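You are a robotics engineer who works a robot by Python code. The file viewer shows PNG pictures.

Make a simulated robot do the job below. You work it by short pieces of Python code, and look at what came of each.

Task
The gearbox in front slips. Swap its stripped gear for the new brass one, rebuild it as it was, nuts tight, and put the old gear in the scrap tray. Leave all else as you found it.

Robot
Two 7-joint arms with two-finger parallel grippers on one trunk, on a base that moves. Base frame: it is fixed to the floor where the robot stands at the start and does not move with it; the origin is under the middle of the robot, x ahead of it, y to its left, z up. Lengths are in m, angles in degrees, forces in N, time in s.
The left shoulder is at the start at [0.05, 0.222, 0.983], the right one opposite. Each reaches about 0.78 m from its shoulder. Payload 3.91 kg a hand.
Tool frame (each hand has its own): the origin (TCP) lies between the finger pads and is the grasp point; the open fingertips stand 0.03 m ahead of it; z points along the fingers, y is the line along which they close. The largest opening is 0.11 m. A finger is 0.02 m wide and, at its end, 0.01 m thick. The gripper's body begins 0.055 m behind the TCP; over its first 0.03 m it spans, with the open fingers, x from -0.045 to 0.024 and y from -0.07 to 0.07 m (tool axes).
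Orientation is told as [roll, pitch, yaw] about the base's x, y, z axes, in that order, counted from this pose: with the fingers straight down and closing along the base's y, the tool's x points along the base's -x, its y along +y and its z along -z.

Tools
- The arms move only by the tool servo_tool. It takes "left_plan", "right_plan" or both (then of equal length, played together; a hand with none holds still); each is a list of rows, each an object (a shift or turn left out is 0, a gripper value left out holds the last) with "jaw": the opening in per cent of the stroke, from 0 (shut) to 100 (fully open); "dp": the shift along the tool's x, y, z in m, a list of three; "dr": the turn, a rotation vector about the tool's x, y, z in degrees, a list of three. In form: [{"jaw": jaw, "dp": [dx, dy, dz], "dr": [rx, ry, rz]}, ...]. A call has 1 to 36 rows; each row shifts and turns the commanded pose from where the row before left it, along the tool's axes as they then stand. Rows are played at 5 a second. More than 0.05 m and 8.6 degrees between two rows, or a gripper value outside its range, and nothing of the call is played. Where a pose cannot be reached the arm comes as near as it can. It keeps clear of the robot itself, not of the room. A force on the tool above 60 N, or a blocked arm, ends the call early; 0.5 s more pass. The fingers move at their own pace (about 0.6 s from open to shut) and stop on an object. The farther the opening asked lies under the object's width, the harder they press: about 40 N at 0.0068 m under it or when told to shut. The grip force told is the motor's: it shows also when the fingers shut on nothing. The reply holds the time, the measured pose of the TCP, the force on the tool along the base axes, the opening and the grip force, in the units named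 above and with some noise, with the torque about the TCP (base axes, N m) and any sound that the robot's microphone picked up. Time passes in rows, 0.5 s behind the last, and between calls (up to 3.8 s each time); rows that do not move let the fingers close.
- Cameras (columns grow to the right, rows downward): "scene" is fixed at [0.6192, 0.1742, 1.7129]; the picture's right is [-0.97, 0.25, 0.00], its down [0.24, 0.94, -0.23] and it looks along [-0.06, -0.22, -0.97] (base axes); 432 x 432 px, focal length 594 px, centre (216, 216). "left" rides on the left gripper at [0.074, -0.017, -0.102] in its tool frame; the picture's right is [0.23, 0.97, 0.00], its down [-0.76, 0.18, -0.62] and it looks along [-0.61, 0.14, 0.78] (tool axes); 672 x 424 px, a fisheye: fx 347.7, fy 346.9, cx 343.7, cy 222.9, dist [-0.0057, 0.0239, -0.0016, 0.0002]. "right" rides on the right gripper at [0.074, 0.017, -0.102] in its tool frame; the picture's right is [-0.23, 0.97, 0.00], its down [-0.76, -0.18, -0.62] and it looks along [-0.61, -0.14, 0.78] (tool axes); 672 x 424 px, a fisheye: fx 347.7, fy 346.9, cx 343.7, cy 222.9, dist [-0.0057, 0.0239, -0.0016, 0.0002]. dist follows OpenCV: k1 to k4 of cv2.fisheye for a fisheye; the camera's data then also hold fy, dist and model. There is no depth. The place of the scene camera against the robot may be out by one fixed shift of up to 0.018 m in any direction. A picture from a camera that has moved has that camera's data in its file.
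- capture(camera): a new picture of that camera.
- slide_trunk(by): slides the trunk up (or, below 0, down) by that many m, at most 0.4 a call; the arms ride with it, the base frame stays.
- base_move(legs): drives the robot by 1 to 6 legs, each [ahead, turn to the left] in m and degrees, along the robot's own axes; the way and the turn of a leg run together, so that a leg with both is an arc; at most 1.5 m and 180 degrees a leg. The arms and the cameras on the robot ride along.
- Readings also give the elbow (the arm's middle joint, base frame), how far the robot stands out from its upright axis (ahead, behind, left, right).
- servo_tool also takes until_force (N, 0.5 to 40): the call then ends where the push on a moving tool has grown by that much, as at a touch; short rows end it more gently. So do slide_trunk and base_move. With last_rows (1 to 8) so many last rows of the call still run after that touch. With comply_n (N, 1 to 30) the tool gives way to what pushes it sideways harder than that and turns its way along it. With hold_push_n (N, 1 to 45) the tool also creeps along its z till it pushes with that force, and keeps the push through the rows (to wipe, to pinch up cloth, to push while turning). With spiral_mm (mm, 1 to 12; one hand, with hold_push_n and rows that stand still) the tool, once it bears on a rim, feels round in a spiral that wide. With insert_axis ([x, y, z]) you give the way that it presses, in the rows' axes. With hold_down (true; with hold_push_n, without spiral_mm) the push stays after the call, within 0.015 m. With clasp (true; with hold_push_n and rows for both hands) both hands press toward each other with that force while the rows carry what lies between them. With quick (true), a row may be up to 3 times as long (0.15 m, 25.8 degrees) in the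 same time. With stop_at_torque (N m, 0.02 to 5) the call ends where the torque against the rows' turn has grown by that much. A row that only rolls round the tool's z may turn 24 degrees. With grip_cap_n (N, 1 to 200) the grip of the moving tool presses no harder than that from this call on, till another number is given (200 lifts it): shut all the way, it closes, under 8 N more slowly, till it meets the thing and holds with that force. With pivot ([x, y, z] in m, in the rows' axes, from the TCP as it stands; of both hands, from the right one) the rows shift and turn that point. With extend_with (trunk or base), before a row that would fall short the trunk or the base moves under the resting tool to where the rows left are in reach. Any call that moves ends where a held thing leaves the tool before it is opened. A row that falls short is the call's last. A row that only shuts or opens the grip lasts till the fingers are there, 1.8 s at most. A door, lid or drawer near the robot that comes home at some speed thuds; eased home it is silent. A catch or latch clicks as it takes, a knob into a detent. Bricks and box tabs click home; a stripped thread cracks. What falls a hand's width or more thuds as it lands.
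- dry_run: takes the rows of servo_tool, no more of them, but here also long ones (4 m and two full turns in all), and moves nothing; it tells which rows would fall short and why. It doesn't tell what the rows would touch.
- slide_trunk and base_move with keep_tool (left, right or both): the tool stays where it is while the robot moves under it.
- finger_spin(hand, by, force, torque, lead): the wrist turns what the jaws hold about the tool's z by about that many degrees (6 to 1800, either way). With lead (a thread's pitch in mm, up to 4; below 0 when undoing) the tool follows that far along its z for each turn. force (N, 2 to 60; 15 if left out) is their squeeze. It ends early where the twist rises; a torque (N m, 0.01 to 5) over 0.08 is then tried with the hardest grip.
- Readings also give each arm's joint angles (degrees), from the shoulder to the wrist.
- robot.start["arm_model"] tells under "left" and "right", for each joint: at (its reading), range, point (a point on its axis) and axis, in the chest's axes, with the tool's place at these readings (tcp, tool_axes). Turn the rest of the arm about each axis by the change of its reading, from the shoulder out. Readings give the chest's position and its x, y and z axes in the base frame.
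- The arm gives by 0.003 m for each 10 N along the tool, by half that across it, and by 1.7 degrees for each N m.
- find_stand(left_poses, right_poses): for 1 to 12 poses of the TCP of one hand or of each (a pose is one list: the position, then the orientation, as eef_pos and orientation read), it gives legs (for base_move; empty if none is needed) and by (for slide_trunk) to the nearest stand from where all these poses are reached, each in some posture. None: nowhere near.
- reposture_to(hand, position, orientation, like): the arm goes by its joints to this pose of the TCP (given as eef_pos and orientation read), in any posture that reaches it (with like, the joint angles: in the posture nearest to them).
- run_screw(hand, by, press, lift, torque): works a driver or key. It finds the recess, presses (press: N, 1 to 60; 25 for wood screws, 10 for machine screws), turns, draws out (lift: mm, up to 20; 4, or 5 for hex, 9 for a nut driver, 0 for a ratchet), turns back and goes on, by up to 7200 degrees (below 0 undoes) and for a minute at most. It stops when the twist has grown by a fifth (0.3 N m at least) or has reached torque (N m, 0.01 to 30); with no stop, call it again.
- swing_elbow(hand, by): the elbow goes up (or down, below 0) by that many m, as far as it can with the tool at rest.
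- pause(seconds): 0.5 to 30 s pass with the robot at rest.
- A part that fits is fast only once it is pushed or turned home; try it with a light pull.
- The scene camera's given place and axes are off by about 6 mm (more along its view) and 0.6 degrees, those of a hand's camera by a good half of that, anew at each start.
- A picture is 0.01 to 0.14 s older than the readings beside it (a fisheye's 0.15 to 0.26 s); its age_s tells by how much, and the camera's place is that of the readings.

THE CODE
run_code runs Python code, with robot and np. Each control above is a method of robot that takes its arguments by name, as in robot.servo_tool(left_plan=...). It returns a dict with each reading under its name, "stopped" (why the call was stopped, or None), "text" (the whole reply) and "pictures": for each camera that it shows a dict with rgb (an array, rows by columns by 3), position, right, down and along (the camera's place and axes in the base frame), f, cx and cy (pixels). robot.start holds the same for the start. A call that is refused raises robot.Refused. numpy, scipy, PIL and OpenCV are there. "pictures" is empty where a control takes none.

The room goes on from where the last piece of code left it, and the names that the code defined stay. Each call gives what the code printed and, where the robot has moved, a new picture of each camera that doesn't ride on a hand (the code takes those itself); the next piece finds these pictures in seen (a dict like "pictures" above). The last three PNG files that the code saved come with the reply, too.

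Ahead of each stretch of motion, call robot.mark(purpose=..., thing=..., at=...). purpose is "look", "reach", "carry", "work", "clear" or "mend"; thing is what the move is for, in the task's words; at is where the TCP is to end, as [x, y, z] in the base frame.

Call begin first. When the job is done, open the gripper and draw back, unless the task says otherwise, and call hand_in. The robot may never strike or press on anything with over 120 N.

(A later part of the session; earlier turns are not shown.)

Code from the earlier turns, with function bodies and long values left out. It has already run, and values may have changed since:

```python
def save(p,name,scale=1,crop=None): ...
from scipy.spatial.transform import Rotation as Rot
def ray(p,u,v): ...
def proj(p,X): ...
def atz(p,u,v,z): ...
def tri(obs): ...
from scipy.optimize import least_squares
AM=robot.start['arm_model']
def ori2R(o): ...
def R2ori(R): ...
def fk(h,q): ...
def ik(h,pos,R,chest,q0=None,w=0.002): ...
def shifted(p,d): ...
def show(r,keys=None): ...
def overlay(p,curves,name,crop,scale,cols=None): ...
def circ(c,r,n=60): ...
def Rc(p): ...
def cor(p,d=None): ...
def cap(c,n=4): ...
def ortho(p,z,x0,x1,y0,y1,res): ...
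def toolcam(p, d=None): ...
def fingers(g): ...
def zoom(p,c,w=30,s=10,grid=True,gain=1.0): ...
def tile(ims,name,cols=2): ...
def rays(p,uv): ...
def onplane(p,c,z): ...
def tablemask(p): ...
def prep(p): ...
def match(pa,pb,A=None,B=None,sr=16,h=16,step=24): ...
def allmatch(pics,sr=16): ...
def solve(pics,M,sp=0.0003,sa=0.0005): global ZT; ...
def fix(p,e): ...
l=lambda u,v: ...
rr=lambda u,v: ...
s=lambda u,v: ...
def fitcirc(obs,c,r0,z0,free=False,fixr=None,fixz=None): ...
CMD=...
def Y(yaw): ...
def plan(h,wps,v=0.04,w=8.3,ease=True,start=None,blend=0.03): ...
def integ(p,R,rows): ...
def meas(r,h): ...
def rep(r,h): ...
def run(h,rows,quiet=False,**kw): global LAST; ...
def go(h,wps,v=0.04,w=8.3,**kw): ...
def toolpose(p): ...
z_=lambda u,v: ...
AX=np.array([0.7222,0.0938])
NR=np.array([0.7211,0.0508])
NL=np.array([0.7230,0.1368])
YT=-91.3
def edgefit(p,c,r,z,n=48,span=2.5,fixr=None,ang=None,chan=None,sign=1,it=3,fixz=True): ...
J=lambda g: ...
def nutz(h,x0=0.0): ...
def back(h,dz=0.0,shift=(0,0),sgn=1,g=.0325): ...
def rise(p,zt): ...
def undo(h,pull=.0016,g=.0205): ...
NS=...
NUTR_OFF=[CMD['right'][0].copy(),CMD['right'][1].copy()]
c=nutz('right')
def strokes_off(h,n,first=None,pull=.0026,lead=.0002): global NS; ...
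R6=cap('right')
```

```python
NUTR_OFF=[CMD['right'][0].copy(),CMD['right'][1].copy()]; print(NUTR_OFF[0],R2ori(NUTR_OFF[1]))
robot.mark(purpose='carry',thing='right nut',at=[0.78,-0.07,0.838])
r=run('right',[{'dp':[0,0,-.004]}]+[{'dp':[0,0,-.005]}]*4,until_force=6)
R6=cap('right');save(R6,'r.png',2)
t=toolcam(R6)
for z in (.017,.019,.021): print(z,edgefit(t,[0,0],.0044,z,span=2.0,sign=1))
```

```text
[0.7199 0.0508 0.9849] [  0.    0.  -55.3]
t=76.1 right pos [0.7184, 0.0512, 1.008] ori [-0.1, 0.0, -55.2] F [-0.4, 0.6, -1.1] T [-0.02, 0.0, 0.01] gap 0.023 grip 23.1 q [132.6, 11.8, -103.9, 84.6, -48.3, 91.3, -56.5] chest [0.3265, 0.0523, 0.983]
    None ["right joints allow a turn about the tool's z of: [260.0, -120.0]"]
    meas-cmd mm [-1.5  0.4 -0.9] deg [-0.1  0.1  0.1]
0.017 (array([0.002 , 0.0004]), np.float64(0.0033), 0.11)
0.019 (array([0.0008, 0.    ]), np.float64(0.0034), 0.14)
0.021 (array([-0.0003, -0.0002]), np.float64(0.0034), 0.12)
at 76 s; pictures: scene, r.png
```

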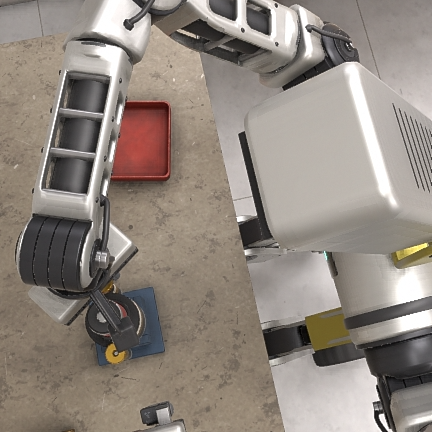

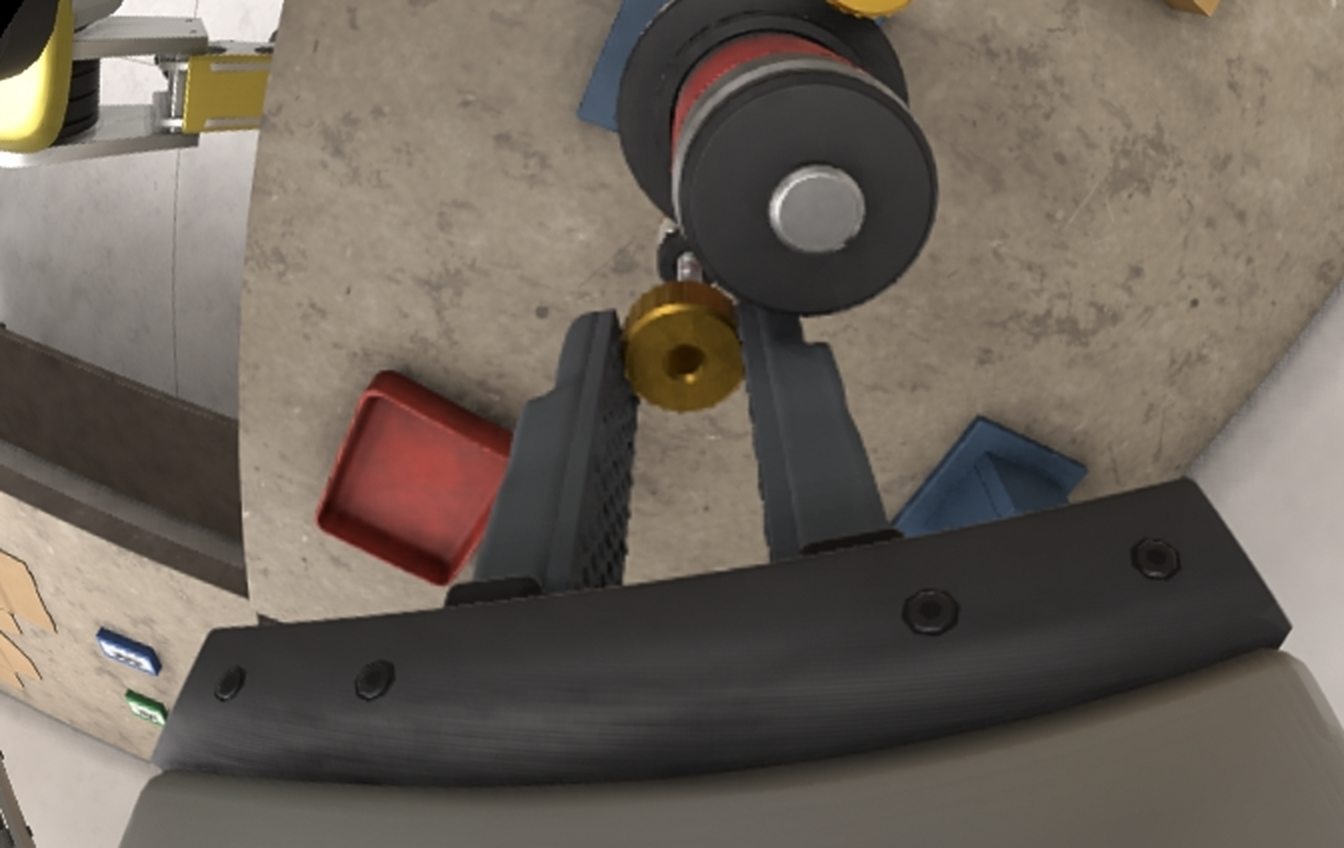

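```python
PR_=np.array([.78,-.08])
r=go('right',[([.745,-.02,1.005],Y(-28),None),([.773,-.068,.95],Y(-5),None),([*PR_,.89],Y(0),None),([*PR_,.846],None,None)])
r=run('right',[{'dp':[0,0,.002]}]*9,until_force=3)
R7=cap('right');save(R7,'r.png',2)
```

```text
t=78.8 right pos [0.779, -0.0799, 0.8457] ori [-0.1, 0.1, 0.0] F [-0.1, -0.1, -0.7] T [0.0, -0.02, -0.03] gap 0.023 grip 22.8 q [111.5, 33.8, -108.3, 97.9, -73.1, 82.0, -119.8] chest [0.3265, 0.0523, 0.9826]
    None ["right joints allow a turn about the tool's z of: [310.0, -50.0]"]
    meas-cmd mm [-1.   0.1 -0.3] deg [-0.1  0.1  0. ]
t=80.8 right pos [0.7798, -0.0787, 0.8357] ori [-0.1, 0.1, 0.0] F [0.0, -0.2, -0.4] T [0.02, 0.04, 0.03] gap 0.023 grip 23.5 q [110.3, 33.8, -108.7, 98.0, -74.2, 81.0, -119.6] chest [0.3265, 0.0523, 0.9825]
    stopped in row 7 (right hand): the force on the tool changed by as much as was asked; the commanded pose now lies on the row's line, as far along as the tool got ["right joints allow a turn about the tool's z of: [310.0, -50.0]", "stopped in row 7 (right hand): the force on the tool changed by as much as was asked; the commanded pose now lies on the row's line, as far along as the tool got"]
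    meas-cmd mm [-0.2  1.3  7.7] deg [-0.1  0.1  0. ]
at 81 s; pictures: scene, r.png
```

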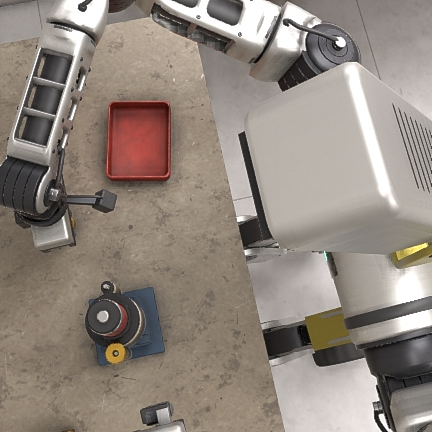

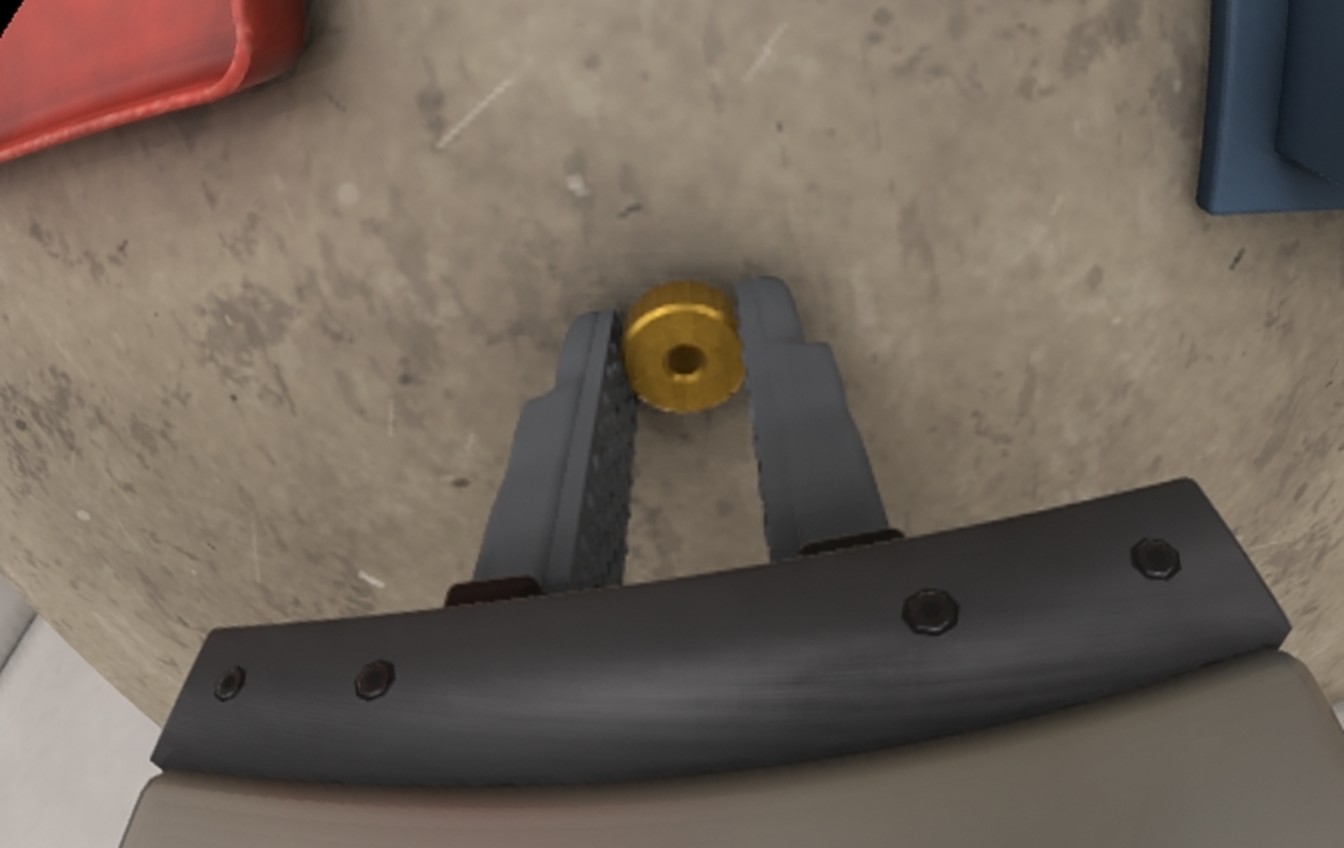

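```python
CMD['right']=[np.array([.78,-.08,.8357]),Y(0)]
NUTR_SET=np.array([.78,-.08,.8357])
robot.mark(purpose='clear',thing='right nut',at=[.76,-.10,.97])
rows=[{'jaw':J(.04)},{}]+plan('right',[([.78,-.08,.87],None,None),([.76,-.10,.97],None,None)])+[{},{}]
r=run('right',rows)
R8=cap('right');save(R8,'r.png',2)
ch=np.array([0.3265,0.0523,0.983])
for like in ([125,28,-99,98,121,-94,-60],):
    for p,y in (([*NL,1.10],-75),([*NL,.978],-127),([*NL,.978],-55),([*AX,1.05],-91),([.8624,.2678,.9],-91)):
        print(p,y,*ik('left',np.array(p),Y(y),ch,like))
qa=np.array(r['left_joint angles']); qb=ik('left',np.array([.723,.16,1.10]),Y(-75),ch,[125,28,-99,98,121,-94,-60])[0]
for s_ in np.linspace(0,1,11):
    p,R,pts=fk('left',qa+(qb-qa)*s_); print((p+ch).round(2),R[:,2].round(2),(pts[3]+ch).round(2))
```

```text
t=83.0 right pos [0.7582, -0.1003, 0.9705] ori [-0.1, 0.1, 0.0] F [0.4, -0.3, -1.3] T [0.0, -0.02, -0.02] gap 0.0403 grip 0.1 q [123.2, 36.6, -101.3, 94.6, -63.1, 96.9, -122.8] chest [0.3265, 0.0523, 0.9828]
    None ["right joints allow a turn about the tool's z of: [310.0, -50.0]"]
    meas-cmd mm [-1.8 -0.3  0.5] deg [-0.1  0.1  0. ]
[np.float64(0.723), np.float64(0.1368), 1.1] -75 [ 136.   21.  -97.   77.  130. -109.  -15.] 0.0 [0.58 0.36 1.19]
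[np.float64(0.723), np.float64(0.1368), 0.978] -127 [123.  28. -97.  98. 120. -96. -58.] 0.0 [0.6  0.4  1.13]
[np.float64(0.723), np.float64(0.1368), 0.978] -55 [123.  28. -97.  98. 120. -95.  14.] 0.0 [0.6  0.4  1.13]
[np.float64(0.7222), np.float64(0.0938), 1.05] -91 [ 130.   18.  -95.   82.  127. -102.  -24.] 0.0 [0.6  0.35 1.17]
[0.8624, 0.2678, 0.9] -91 [ 109.   34. -101.   72.  105.  -95.  -54.] 0.0 [0.62 0.42 1.06]
[0.67 0.27 1.13] [ 0.  0. -1.] [0.45 0.43 1.23]
[0.65 0.36 1.15] [ 0.13 -0.16 -0.98] [0.39 0.48 1.2 ]
[0.63 0.44 1.14] [ 0.24 -0.34 -0.91] [0.35 0.52 1.14]
[0.62 0.49 1.1 ] [ 0.28 -0.52 -0.81] [0.34 0.55 1.08]
[0.64 0.49 1.06] [ 0.25 -0.67 -0.69] [0.36 0.57 1.02]
[0.67 0.46 1.04] [ 0.15 -0.77 -0.61] [0.41 0.57 0.98]
[0.71 0.4  1.03] [ 0.01 -0.8  -0.6 ] [0.48 0.56 0.98]
[0.73 0.33 1.04] [-0.12 -0.73 -0.68] [0.53 0.53 1.  ]
[0.74 0.26 1.06] [-0.18 -0.56 -0.81] [0.57 0.49 1.05]
[0.73 0.2  1.08] [-0.13 -0.31 -0.94] [0.59 0.44 1.12]
[0.72 0.16 1.1 ] [ 0.01 -0.   -1.  ] [0.57 0.38 1.18]
at 83 s; pictures: scene, r.png
```

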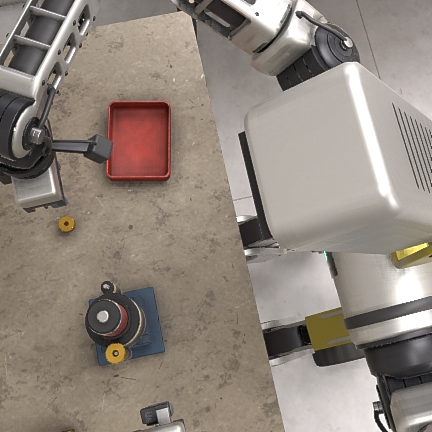

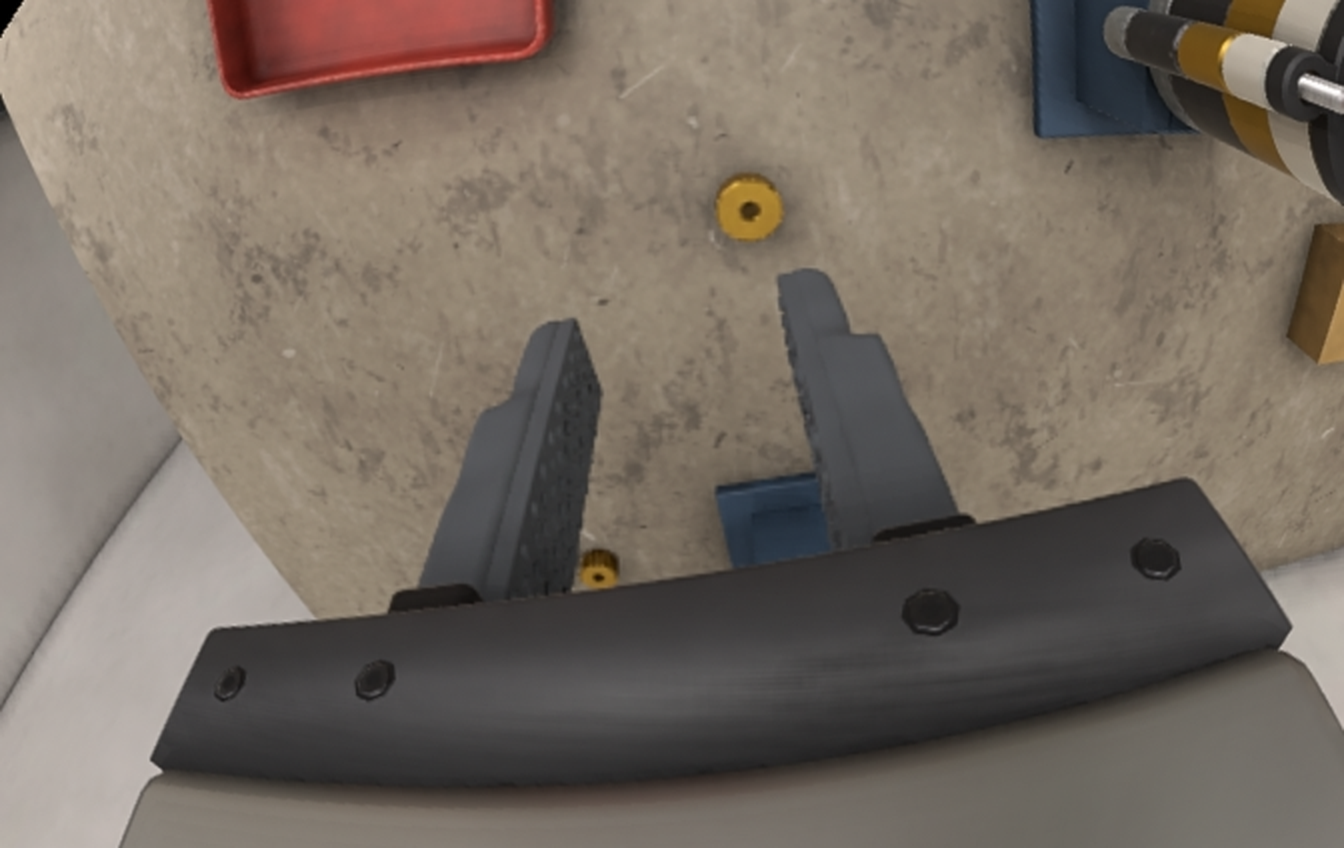

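```python
tgt=[.718,.175,1.105]
like=ik('left',np.array(tgt),Y(-85),ch,[125,28,-99,98,121,-94,-60])[0]; print(like)
robot.mark(purpose='reach',thing='left nut',at=[*NL,.978])
try:
    r=robot.reposture_to(hand='left',position=tgt,orientation=[0,0,-85],like=like.tolist()); rep(r,'left'); rep(r,'right')
    CMD['left']=meas(r,'left')
    L2=cap('left');save(L2,'l.png',2)
except robot.Refused as e: print('refused',e)
```

```text
[ 138.   27.  -99.   80.  131. -110.  -27.]
refused it found no way there; nothing moved
at 83 s; pictures: scene
```

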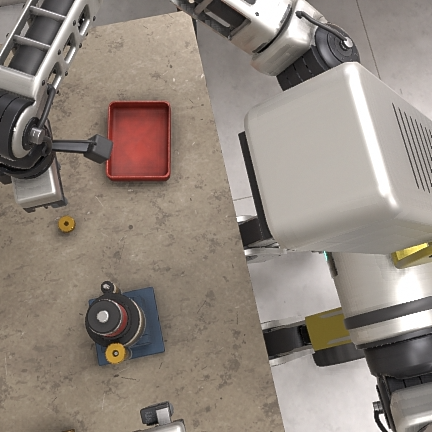

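```python
CMD['left']=[np.array([0.6675,0.270,1.1255]),Y(.2)]
rows=plan('left',[([*NL,1.05],Y(-127),.036),([*NL,.978],None,None)],v=.05,w=8.5); print(len(rows))
print(robot.dry_run(left_plan=rows)['text'])
def pathcheck(h,qa,qb,ch):
    P_=np.array([fk(h,qa+(qb-qa)*s_)[0]+ch for s_ in np.linspace(0,1,21)]); a,b=P_[0],P_[-1]
    t=np.clip((P_-a)@(b-a)/((b-a)@(b-a)),0,1); d=np.linalg.norm(P_-a-t[:,None]*(b-a),axis=1).max()
    return round(d,3),round(min(a[2],b[2])-P_[:,2].min(),3),P_[:,1].min().round(3),P_[:,2].min().round(3)
for p in ([.72,.25,1.03],[.72,.3,1.03],[.72,.3,1.0],[.75,.3,1.03],[.72,.35,1.03],[.72,.22,1.0]):
    for q3 in (-70,-100,-130):
        q,e,el=ik('left',np.array(p),Y(-85),ch,[125,28,q3,98,121,-94,-60],w=1e-5); print(p,q,e,pathcheck('left',qa,q,ch))
```

```text
18
left hand would fall short: row 10, 11, 12, 13, 14, 15 (row 10: joint 2 at its end (1 is at the shoulder); short by 0.009 m and 6.0 degrees; another posture of the arm reaches the last pose; with extend_with the robot looks for a place from which the rows are in reach)
[0.72, 0.25, 1.03] [ 133.   44. -101.   97.  123. -105.  -30.] 0.0 (np.float64(0.237), np.float64(0.034), np.float64(0.252), np.float64(0.998))
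[0.72, 0.25, 1.03] [ 133.   44. -101.   97.  123. -105.  -30.] 0.0 (np.float64(0.237), np.float64(0.034), np.float64(0.252), np.float64(0.998))
[0.72, 0.25, 1.03] [ 133.   44. -101.   97.  123. -105.  -30.] 0.0 (np.float64(0.237), np.float64(0.034), np.float64(0.252), np.float64(0.998))
[0.72, 0.3, 1.03] [ 134.   50. -102.   97.  120. -108.  -37.] 0.0 (np.float64(0.227), np.float64(0.04), np.float64(0.267), np.float64(0.994))
[0.72, 0.3, 1.03] [ 140.   49. -111.   97.  123. -104.  -39.] 0.0 (np.float64(0.225), np.float64(0.039), np.float64(0.267), np.float64(0.992))
[0.72, 0.3, 1.03] [ 134.   50. -103.   97.  121. -108.  -37.] 0.0 (np.float64(0.226), np.float64(0.038), np.float64(0.267), np.float64(0.991))
[0.72, 0.3, 1.0] [ 131.   53. -102.  101.  118. -105.  -35.] 0.0 (np.float64(0.223), np.float64(0.026), np.float64(0.267), np.float64(0.979))
[0.72, 0.3, 1.0] [ 131.   53. -102.  101.  118. -105.  -35.] 0.0 (np.float64(0.223), np.float64(0.026), np.float64(0.267), np.float64(0.979))
[0.72, 0.3, 1.0] [ 131.   53. -102.  101.  118. -105.  -35.] 0.0 (np.float64(0.223), np.float64(0.026), np.float64(0.267), np.float64(0.979))
[0.75, 0.3, 1.03] [ 130.   47. -102.   90.  118. -108.  -40.] 0.0 (np.float64(0.241), np.float64(0.045), np.float64(0.267), np.float64(0.98))
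[0.75, 0.3, 1.03] [ 133.   46. -105.   90.  119. -107.  -41.] 0.0 (np.float64(0.241), np.float64(0.048), np.float64(0.267), np.float64(0.983))
[0.75, 0.3, 1.03] [ 133.   46. -105.   90.  119. -107.  -41.] 0.0 (np.float64(0.241), np.float64(0.048), np.float64(0.267), np.float64(0.983))
[0.72, 0.35, 1.03] [ 136.   56. -105.   95.  118. -111.  -44.] 0.0 (np.float64(0.2), np.float64(0.045), np.float64(0.267), np.float64(0.988))
[0.72, 0.35, 1.03] [ 136.   56. -105.   95.  118. -111.  -44.] 0.0 (np.float64(0.2), np.float64(0.045), np.float64(0.267), np.float64(0.988))
[0.72, 0.35, 1.03] [ 136.   56. -105.   95.  118. -111.  -44.] 0.0 (np.float64(0.2), np.float64(0.045), np.float64(0.267), np.float64(0.988))
[0.72, 0.22, 1.0] [ 128.   41.  -99.  101.  121. -100.  -25.] 0.0 (np.float64(0.23), np.float64(0.015), np.float64(0.217), np.float64(0.985))
[0.72, 0.22, 1.0] [ 128.   41. -100.  101.  121. -100.  -25.] 0.0 (np.float64(0.231), np.float64(0.014), np.float64(0.22), np.float64(0.981))
[0.72, 0.22, 1.0] [ 128.   41.  -99.  101.  121. -100.  -25.] 0.0 (np.float64(0.23), np.float64(0.015), np.float64(0.217), np.float64(0.985))
at 83 s; pictures: scene
```

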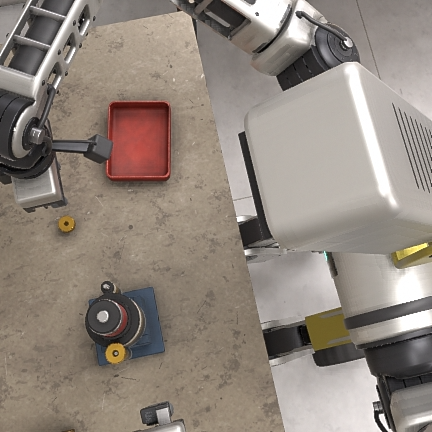

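```python
rg=np.array(AM['left']['range'])
def pc(qb):
    P_=np.array([fk('left',qa+(qb-qa)*s_)[0]+ch for s_ in np.linspace(0,1,13)]); a,b=P_[0],P_[-1]
    t=np.clip((P_-a)@(b-a)/((b-a)@(b-a)),0,1); d=np.linalg.norm(P_-a-t[:,None]*(b-a),axis=1).max()
    return d,min(a[2],b[2])-P_[:,2].min()
for seed in ([136,56,-105,95,118,-111,-44],[110,60,-70,100,100,-100,-30],[160,50,-140,100,150,-90,-44]):
  for wo in (1.,.15):
    def f(q):
        p,R,_=fk('left',q); d,sk=pc(q)
        return np.r_[p+ch-[.72,.2,1.06],Rot.from_matrix(R@Y(-60).T).as_rotvec()*wo,50*max(d-.185,0),50*max(sk-.04,0),max(q[1]-72,0)]
    s_=least_squares(f,np.array(seed,float),bounds=(rg[:,0]+4,rg[:,1]-4),max_nfev=60); q=s_.x; p,R,_=fk('left',q)
    print(q.round(0),(p+ch).round(3),R2ori(R).round(0),pathcheck('left',qa,q,ch))
```

```text
[ 144.   56. -103.  108.  129. -111.   -4.] [0.648 0.3   1.055] [  0.  -0. -60.] (np.float64(0.186), np.float64(0.032), np.float64(0.267), np.float64(1.023))
[ 144.   56. -103.  108.  131. -111.   -4.] [0.646 0.298 1.054] [ -1.  -1. -60.] (np.float64(0.186), np.float64(0.03), np.float64(0.267), np.float64(1.024))
[ 114.   59.  -74.  125.  122. -110.   14.] [0.622 0.268 0.982] [  0.  -1. -60.] (np.float64(0.186), np.float64(0.0), np.float64(0.267), np.float64(0.982))
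[  94.   61.  -44.  118.  119. -106.    6.] [0.656 0.262 1.033] [ -1. -25. -63.] (np.float64(0.186), np.float64(0.009), np.float64(0.262), np.float64(1.024))
[ 166.   47. -135.  105.  137.  -99.  -18.] [0.662 0.305 1.053] [ -0.   0. -60.] (np.float64(0.184), np.float64(0.036), np.float64(0.267), np.float64(1.017))
[ 166.   35. -143.  103.  140.  -98.  -23.] [0.671 0.3   1.041] [ -0.  10. -60.] (np.float64(0.187), np.float64(0.04), np.float64(0.263), np.float64(1.001))
at 83 s; pictures: none, as the robot has not moved
```

```python
tgt=[.645,.308,1.05]
like=ik('left',np.array(tgt),Y(-60),ch,[144,56,-103,108,129,-111,-4],w=1e-5)[0]; print(like,pathcheck('left',qa,like,ch))
robot.mark(purpose='reach',thing='left nut',at=[*NL,.978])
try:
    r=robot.reposture_to(hand='left',position=tgt,orientation=[0,0,-60],like=like.tolist()); rep(r,'left'); rep(r,'right')
    CMD['left']=meas(r,'left')
    L2=cap('left');save(L2,'l.png',2)
except robot.Refused as e: print('refused',e)
```

```text
[ 145.   58. -104.  109.  129. -111.   -5.] (np.float64(0.179), np.float64(0.03), np.float64(0.267), np.float64(1.02))
t=88.8 left pos [0.6452, 0.3074, 1.0497] ori [0.0, -0.1, -60.0] F [0.2, -0.7, -0.3] T [0.01, 0.0, -0.01] gap 0.1101 grip 0.0 q [146.0, 56.9, -105.2, 108.5, 129.4, -110.5, -5.4] chest [0.3271, 0.0529, 0.9806]
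t=88.8 right pos [0.7583, -0.1004, 0.9701] ori [-0.1, 0.1, 0.0] F [-0.1, 0.0, 0.0] T [-0.02, 0.03, 0.02] gap 0.0403 grip 0.1 q [123.9, 36.4, -102.2, 94.5, -62.5, 96.6, -123.1] chest [0.3271, 0.0529, 0.9806]
at 89 s; pictures: scene, l.png
```

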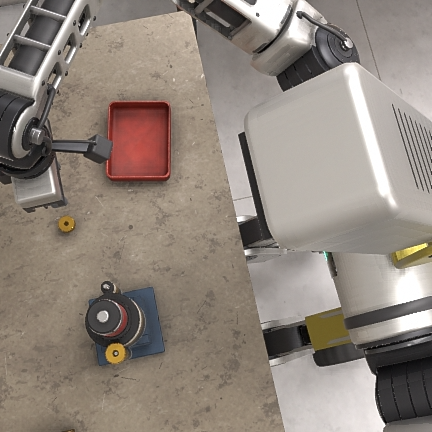

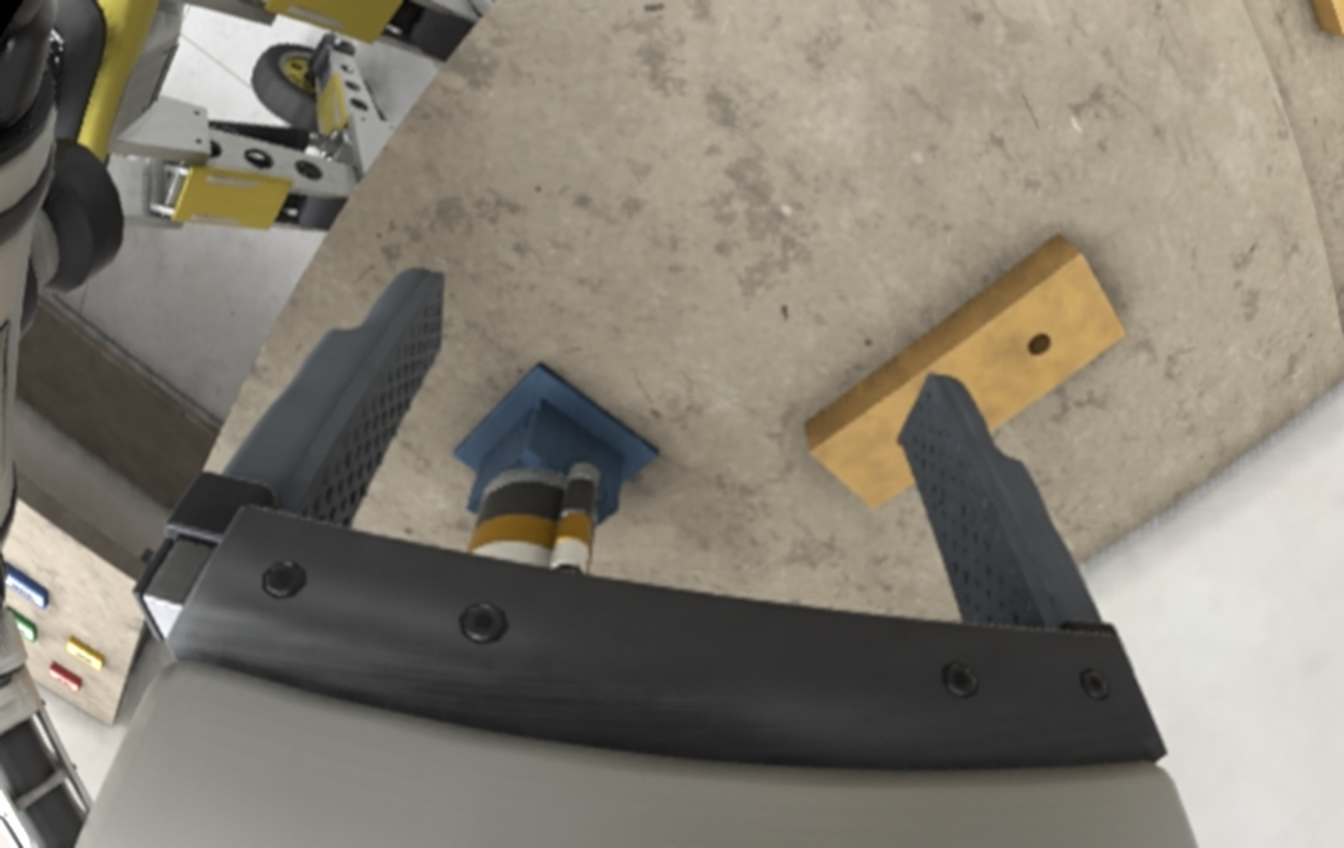

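```python
CMD['left']=[np.array([.645,.308,1.05]),Y(-60)]
rows=plan('left',[([.715,.155,1.05],Y(-122),.036),([*NL,1.04],Y(YT-36),None),([*NL,.995],None,None)],v=.035)+[{},{},{},{}]
print(robot.dry_run(left_plan=rows)['text'])
r=run('left',rows)
L3=cap('left'); t=toolcam(L3); a,b=toolpose(L3); print(a.round(4),R2ori(b).round(2))
for z in (.037,.038,.039): print(z,edgefit(t,[0,0],.0044,z,span=2.5,sign=1,it=5))
overlay(cor(L3),[circ([*NL,.957],.0125,30),circ([*AX,1.003],.0196,40)],'l.png',(0,0,672,424),2);
```

```text
every row is in reach
t=91.9 left pos [0.7235, 0.1352, 0.9944] ori [0.0, 0.2, -127.2] F [-0.2, -0.6, -0.7] T [-0.02, -0.01, -0.03] gap 0.0357 grip 0.2 q [124.6, 26.7, -95.8, 94.6, 121.4, -97.6, -59.1] chest [0.3269, 0.0529, 0.9816]
    None ["left joints allow a turn about the tool's z of: [120.0, -260.0]"]
    meas-cmd mm [ 0.5 -1.6 -0.6] deg [ 0.2 -0.1  0.1]
[0.7233 0.1362 0.9943] [  -0.13    0.27 -127.23]
0.037 (array([ 0.0003, -0.001 ]), np.float64(0.0043), 0.12)
0.038 (array([-0.0003, -0.0009]), np.float64(0.0043), 0.13)
0.039 (array([-0.0008, -0.0008]), np.float64(0.0043), 0.13)
at 92 s; pictures: scene, l.png
```

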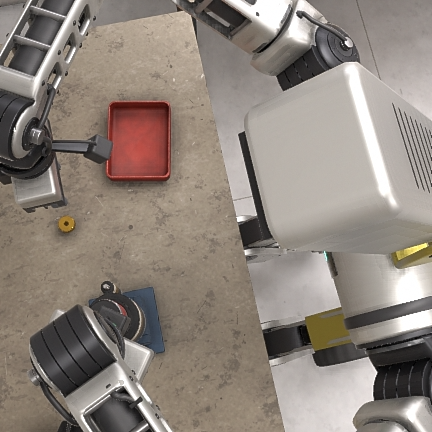

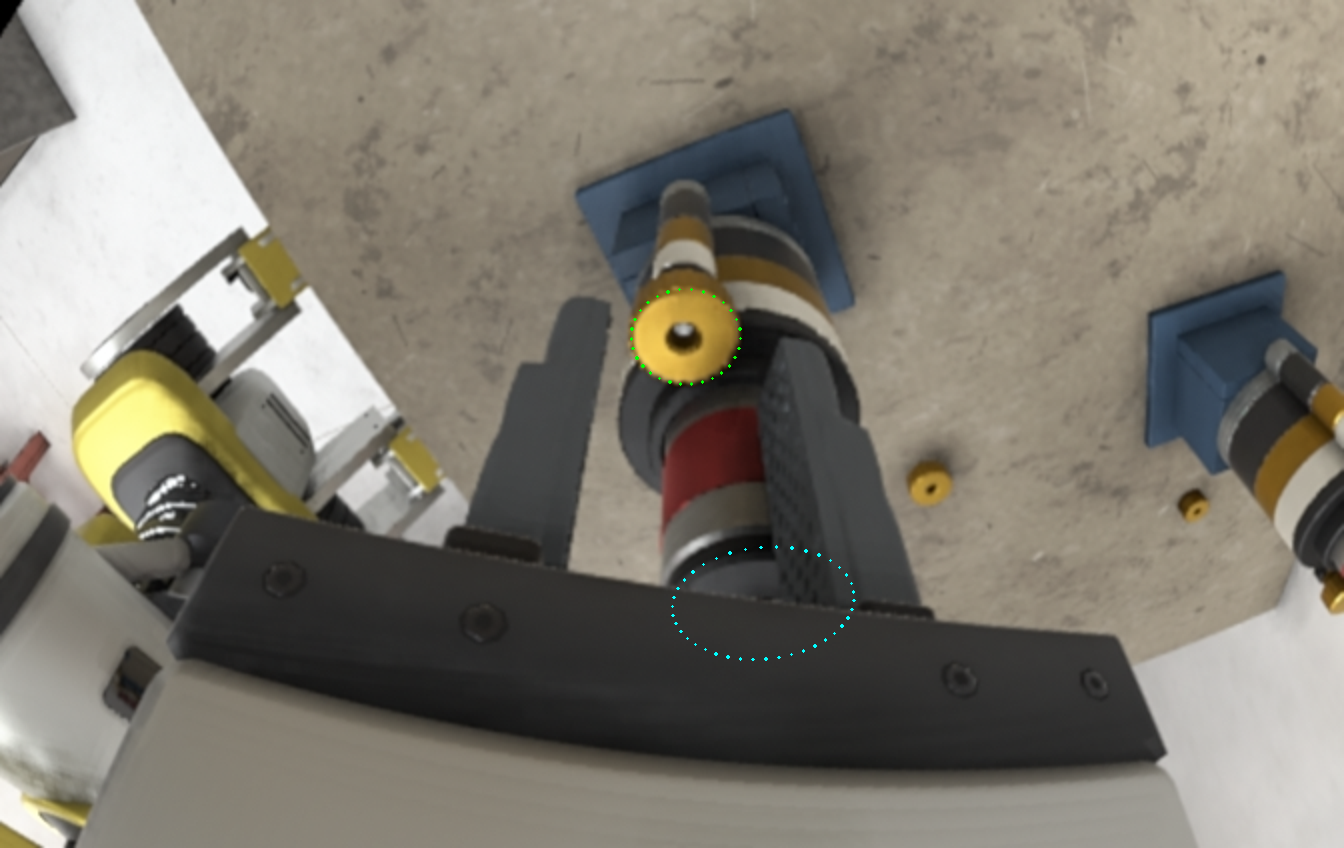

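```python
r=run('left',[{'dp':[0,-.0009,.009]},{'dp':[0,0,.0074]},{},{'jaw':J(.017)},{},{}])
robot.mark(purpose='work',thing='left nut',at=[*NL,0.978])
for a in (3,7,14):
    r=run('left',[{'dr':[0,0,-a]},{},{},{}],quiet=True); print(r['left_orientation'],r['left_torque'],r['left_force'])
r=run('left',[{'dr':[0,0,-24]},{'dr':[0,0,-24]},{},{}])
NS=1
```

```text
t=93.5 left pos [0.7232, 0.1366, 0.9793] ori [0.1, 0.2, -127.2] F [0.4, 0.8, 0.1] T [-0.02, -0.01, 0.02] gap 0.0237 grip 39.8 q [123.2, 27.6, -96.2, 96.9, 120.1, -96.0, -58.2] chest [0.3269, 0.0529, 0.9816]
    None ["left joints allow a turn about the tool's z of: [120.0, -260.0]"]
    meas-cmd mm [ 0.9 -0.7  0.7] deg [ 0.1 -0.2  0.1]
[0.0, 0.2, -124.4] [-0.02, -0.01, -0.05] [0.8, -0.4, 2.4]
[0.0, 0.2, -117.5] [0.03, 0.03, -0.02] [3.1, -0.1, 2.2]
[0.1, 0.0, -103.1] [-0.04, 0.02, 0.01] [2.9, 0.7, 1.7]
t=97.1 left pos [0.7231, 0.1368, 0.9795] ori [0.1, 0.0, -55.2] F [3.6, 2.4, 5.4] T [0.0, 0.09, -0.03] gap 0.0237 grip 39.2 q [132.4, 25.9, -108.0, 96.9, 127.4, -88.8, 8.9] chest [0.327, 0.053, 0.9811]
    None ["left joints allow a turn about the tool's z of: [190.0, -190.0]"]
    meas-cmd mm [ 0.8 -0.5  0.9] deg [ 0.1 -0.1  0.1]
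at 97 s; pictures: scene
```

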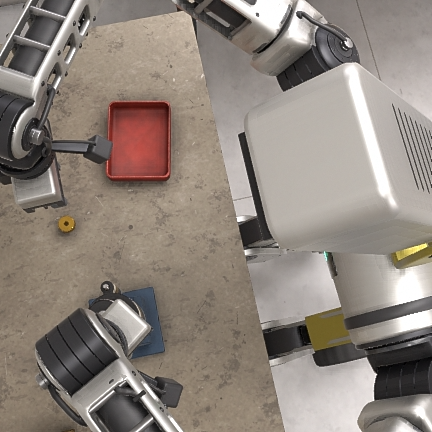

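```python
def stroke_off(sh=(0,0)): return back(None,-.0002,sh)+[{'jaw':J(.0205)}]+[{'dr':[0,0,-24]}]*3+[{}]
sh=CMD['left'][1].T@np.array([.0004,.0002,0])
for k,n in enumerate((3,3,3,3,3,2)):
    rows=stroke_off(sh[:2] if k==0 else (0,0))+stroke_off()*(n-1)
    r=run('left',rows,quiet=True); NS+=n
    print(NS,r['time_s'],r['stopped'],r['left_eef_pos'],r['left_force'],r['left_torque'],r['left_finger_gap'])
    if r['stopped']: break
else:
    free=strokes_off('left',6,back(None,.0014))
L4=cap('left');save(L4,'l.png',2)
```

```text
4 105.8 None [0.7242, 0.1388, 0.9798] [-1.0, 0.4, 0.7] [0.13, -0.09, 0.01] 0.0238
7 113.5 None [0.7243, 0.1387, 0.9803] [0.4, 0.4, -0.4] [-0.01, 0.01, -0.04] 0.0238
10 121.0 None [0.7228, 0.1384, 0.9812] [0.4, 0.5, -0.3] [0.03, 0.0, -0.01] 0.0238
13 129.2 None [0.7228, 0.1386, 0.9817] [0.4, 0.0, 0.1] [-0.01, 0.01, 0.02] 0.0238
16 137.0 None [0.7229, 0.1385, 0.9819] [-2.5, 3.6, 0.6] [0.08, 0.01, -0.01] 0.0238
18 143.3 None [0.7235, 0.1373, 0.9824] [1.5, 2.5, 1.5] [0.01, -0.01, -0.01] 0.0238
19 146.5 None [0.7223, 0.1387, 0.9805] [-0.8, -0.5, -5.9] [-0.01, 0.01, 0.03] 0.0241 23.4
20 149.7 None [0.7222, 0.1388, 0.9809] [2.5, -1.5, -8.1] [0.02, -0.06, 0.03] 0.0241 23.6
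21 152.9 None [0.7235, 0.1367, 0.9841] [0.5, 0.6, -1.0] [0.0, 0.01, 0.03] 0.0241 24.1
  second pull [0.5, 0.3, -0.8] 0.0241
free
at 154 s; pictures: scene, l.png
```

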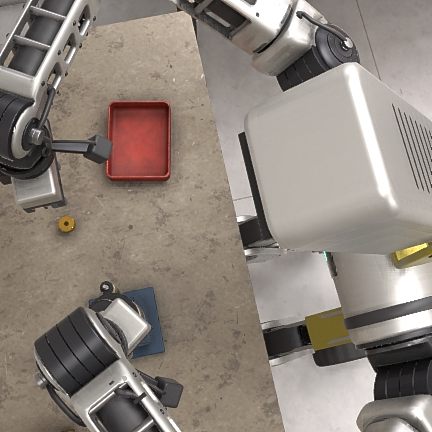

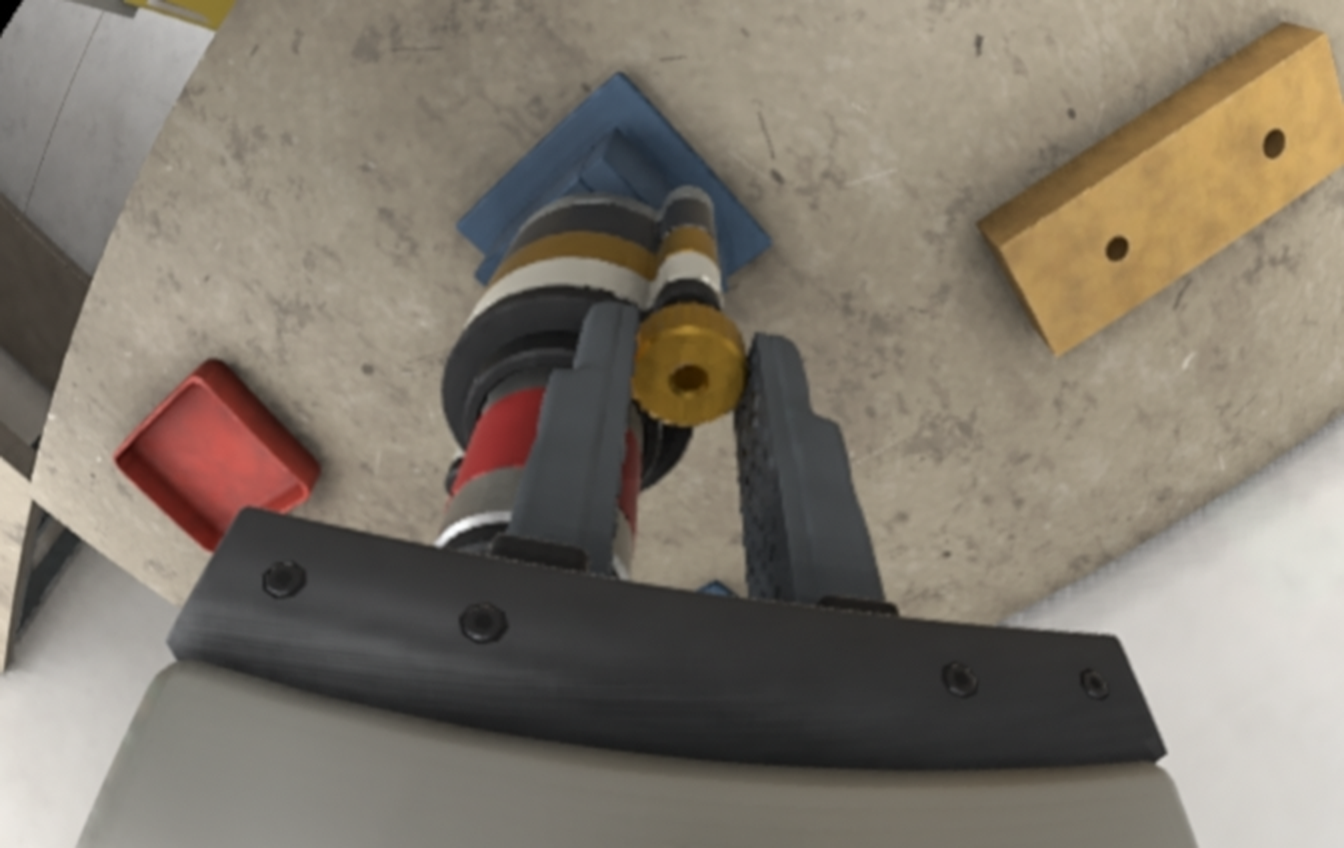

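```python
NUTL_OFF=[CMD['left'][0].copy(),CMD['left'][1].copy()]; print(NUTL_OFF[0],R2ori(NUTL_OFF[1]))
PL_=np.array([.635,.225])
robot.mark(purpose='carry',thing='left nut',at=[*PL_,0.836])
p0=CMD['left'][0]
r=run('left',[{'dp':[0,0,-.005]}]*3,until_force=6)
if not r['stopped']:
    r=go('left',[([p0[0]-.002,p0[1]+.004,1.008],None,None),([.67,.205,1.0],Y(-60),None),([*PL_,.94],Y(-65),None),([*PL_,.843],None,None)])
    r=run('left',[{'dp':[0,0,.002]}]*7,until_force=3)
L4=cap('left');save(L4,'l.png',2)
```

```text
[0.72268407 0.13754539 0.9861    ] [  0.    0.  -55.3]
t=154.8 left pos [0.7211, 0.1368, 1.0008] ori [0.2, -0.1, -55.1] F [0.0, -0.6, 0.4] T [-0.03, 0.0, 0.0] gap 0.0241 grip 23.4 q [131.8, 26.0, -103.8, 94.4, 127.2, -93.4, 9.5] chest [0.3274, 0.0526, 0.9814]
    None ["left joints allow a turn about the tool's z of: [190.0, -190.0]"]
    meas-cmd mm [-1.6 -0.7 -0.3] deg [ 0.  -0.2  0.2]
t=156.8 left pos [0.6346, 0.2258, 0.8415] ori [0.0, 0.0, -65.0] F [0.5, 0.4, 0.0] T [-0.01, 0.03, 0.0] gap 0.0241 grip 23.8 q [123.2, 50.9, -113.9, 133.4, 107.1, -78.4, 11.1] chest [0.3274, 0.0526, 0.9809]
    None ["left joints allow a turn about the tool's z of: [180.0, -170.0]"]
    meas-cmd mm [-0.4  0.8 -1.5] deg [0. 0. 0.]
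t=158.4 left pos [0.6353, 0.2256, 0.8358] ori [0.0, 0.0, -65.0] F [-0.4, 0.9, 0.7] T [0.01, 0.0, -0.02] gap 0.0241 grip 23.5 q [122.3, 50.8, -114.3, 133.5, 105.8, -77.8, 11.4] chest [0.3257, 0.0526, 0.9803]
    stopped in row 6 (left hand): the force on the tool changed by as much as was asked; the commanded pose now lies on the row's line, as far along as the tool got ["left joints allow a turn about the tool's z of: [180.0, -170.0]", "stopped in row 6 (left hand): the force on the tool changed by as much as was asked; the commanded pose now lies on the row's line, as far along as the tool got"]
    meas-cmd mm [0.3 0.6 6.8] deg [0. 0. 0.]
at 158 s; pictures: scene, l.png
```

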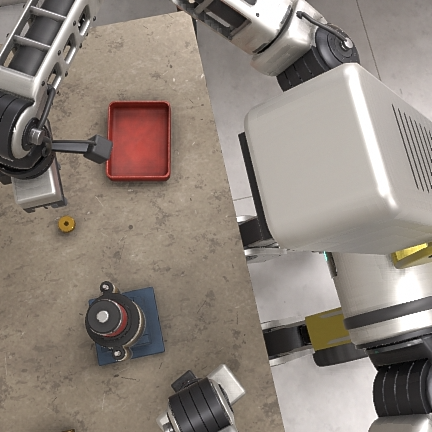

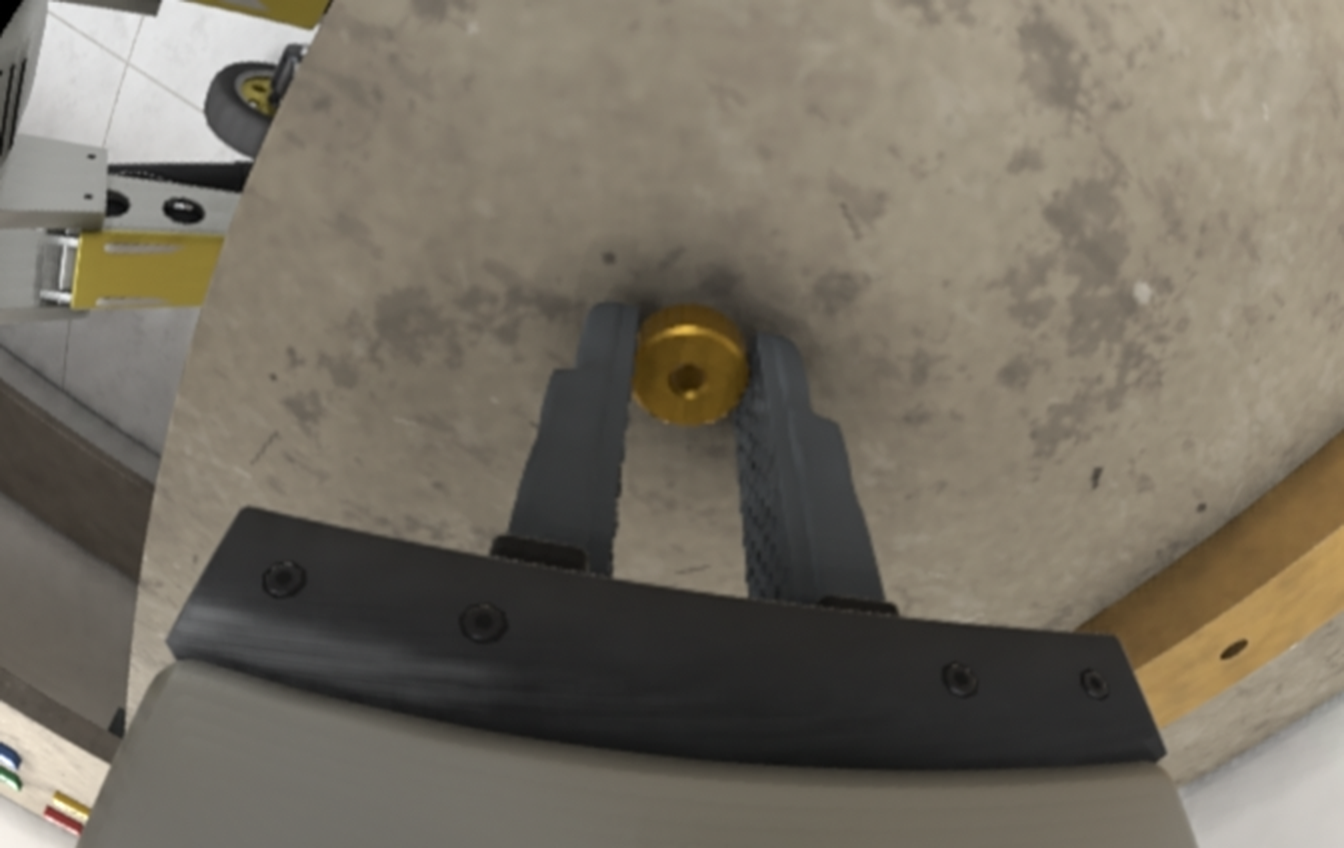

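```python
CMD['left']=[np.array([*PL_,.8358]),Y(-65)]; NUTL_SET=np.array([*PL_,.8358])
robot.mark(purpose='clear',thing='left nut',at=[*PL_,.88])
r=run('left',[{'jaw':J(.04)},{'dp':[0,0,-.012]},{'dp':[0,0,-.028]}],quiet=True)
robot.mark(purpose='reach',thing='motor',at=[*AX,.988])
rows=plan('left',[([.65,.215,.99],Y(-75),.06),([.68,.17,1.05],Y(-85),None),([*AX,1.055],Y(YT),None)])+[{},{},{},{}]
r=run('left',rows)
L5=cap('left'); t=toolcam(L5); a,b=toolpose(L5); print(a.round(4),R2ori(b).round(2))
for z in (.045,.046,.047): print(z,edgefit(t,[0,0],.007,z,span=2.5,sign=-1,it=5))
overlay(cor(L5),[circ([*NL,.9375],.009,30),circ([*AX,1.003],.0196,40)],'l.png',(0,0,672,424),2);
```

```text
t=162.4 left pos [0.7219, 0.095, 1.0559] ori [0.2, 0.1, -91.1] F [0.6, 0.1, 1.3] T [0.01, -0.01, 0.02] gap 0.0602 grip 0.2 q [131.5, 16.7, -95.7, 80.9, 128.4, -102.4, -24.8] chest [0.3257, 0.0527, 0.9801]
    None ["left joints allow a turn about the tool's z of: [150.0, -220.0]"]
    meas-cmd mm [-0.3  1.2  0.9] deg [ 0.1 -0.2  0.2]
[0.7208 0.0936 1.0568] [ 1.600e-01  1.000e-02 -9.114e+01]
0.045 (array([0.0004, 0.0003]), np.float64(0.0068), 0.1)
0.046 (array([-0.0001,  0.0004]), np.float64(0.0069), 0.12)
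0.047 (array([-0.0006,  0.0005]), np.float64(0.0069), 0.11)
at 162 s; pictures: scene, l.png
```

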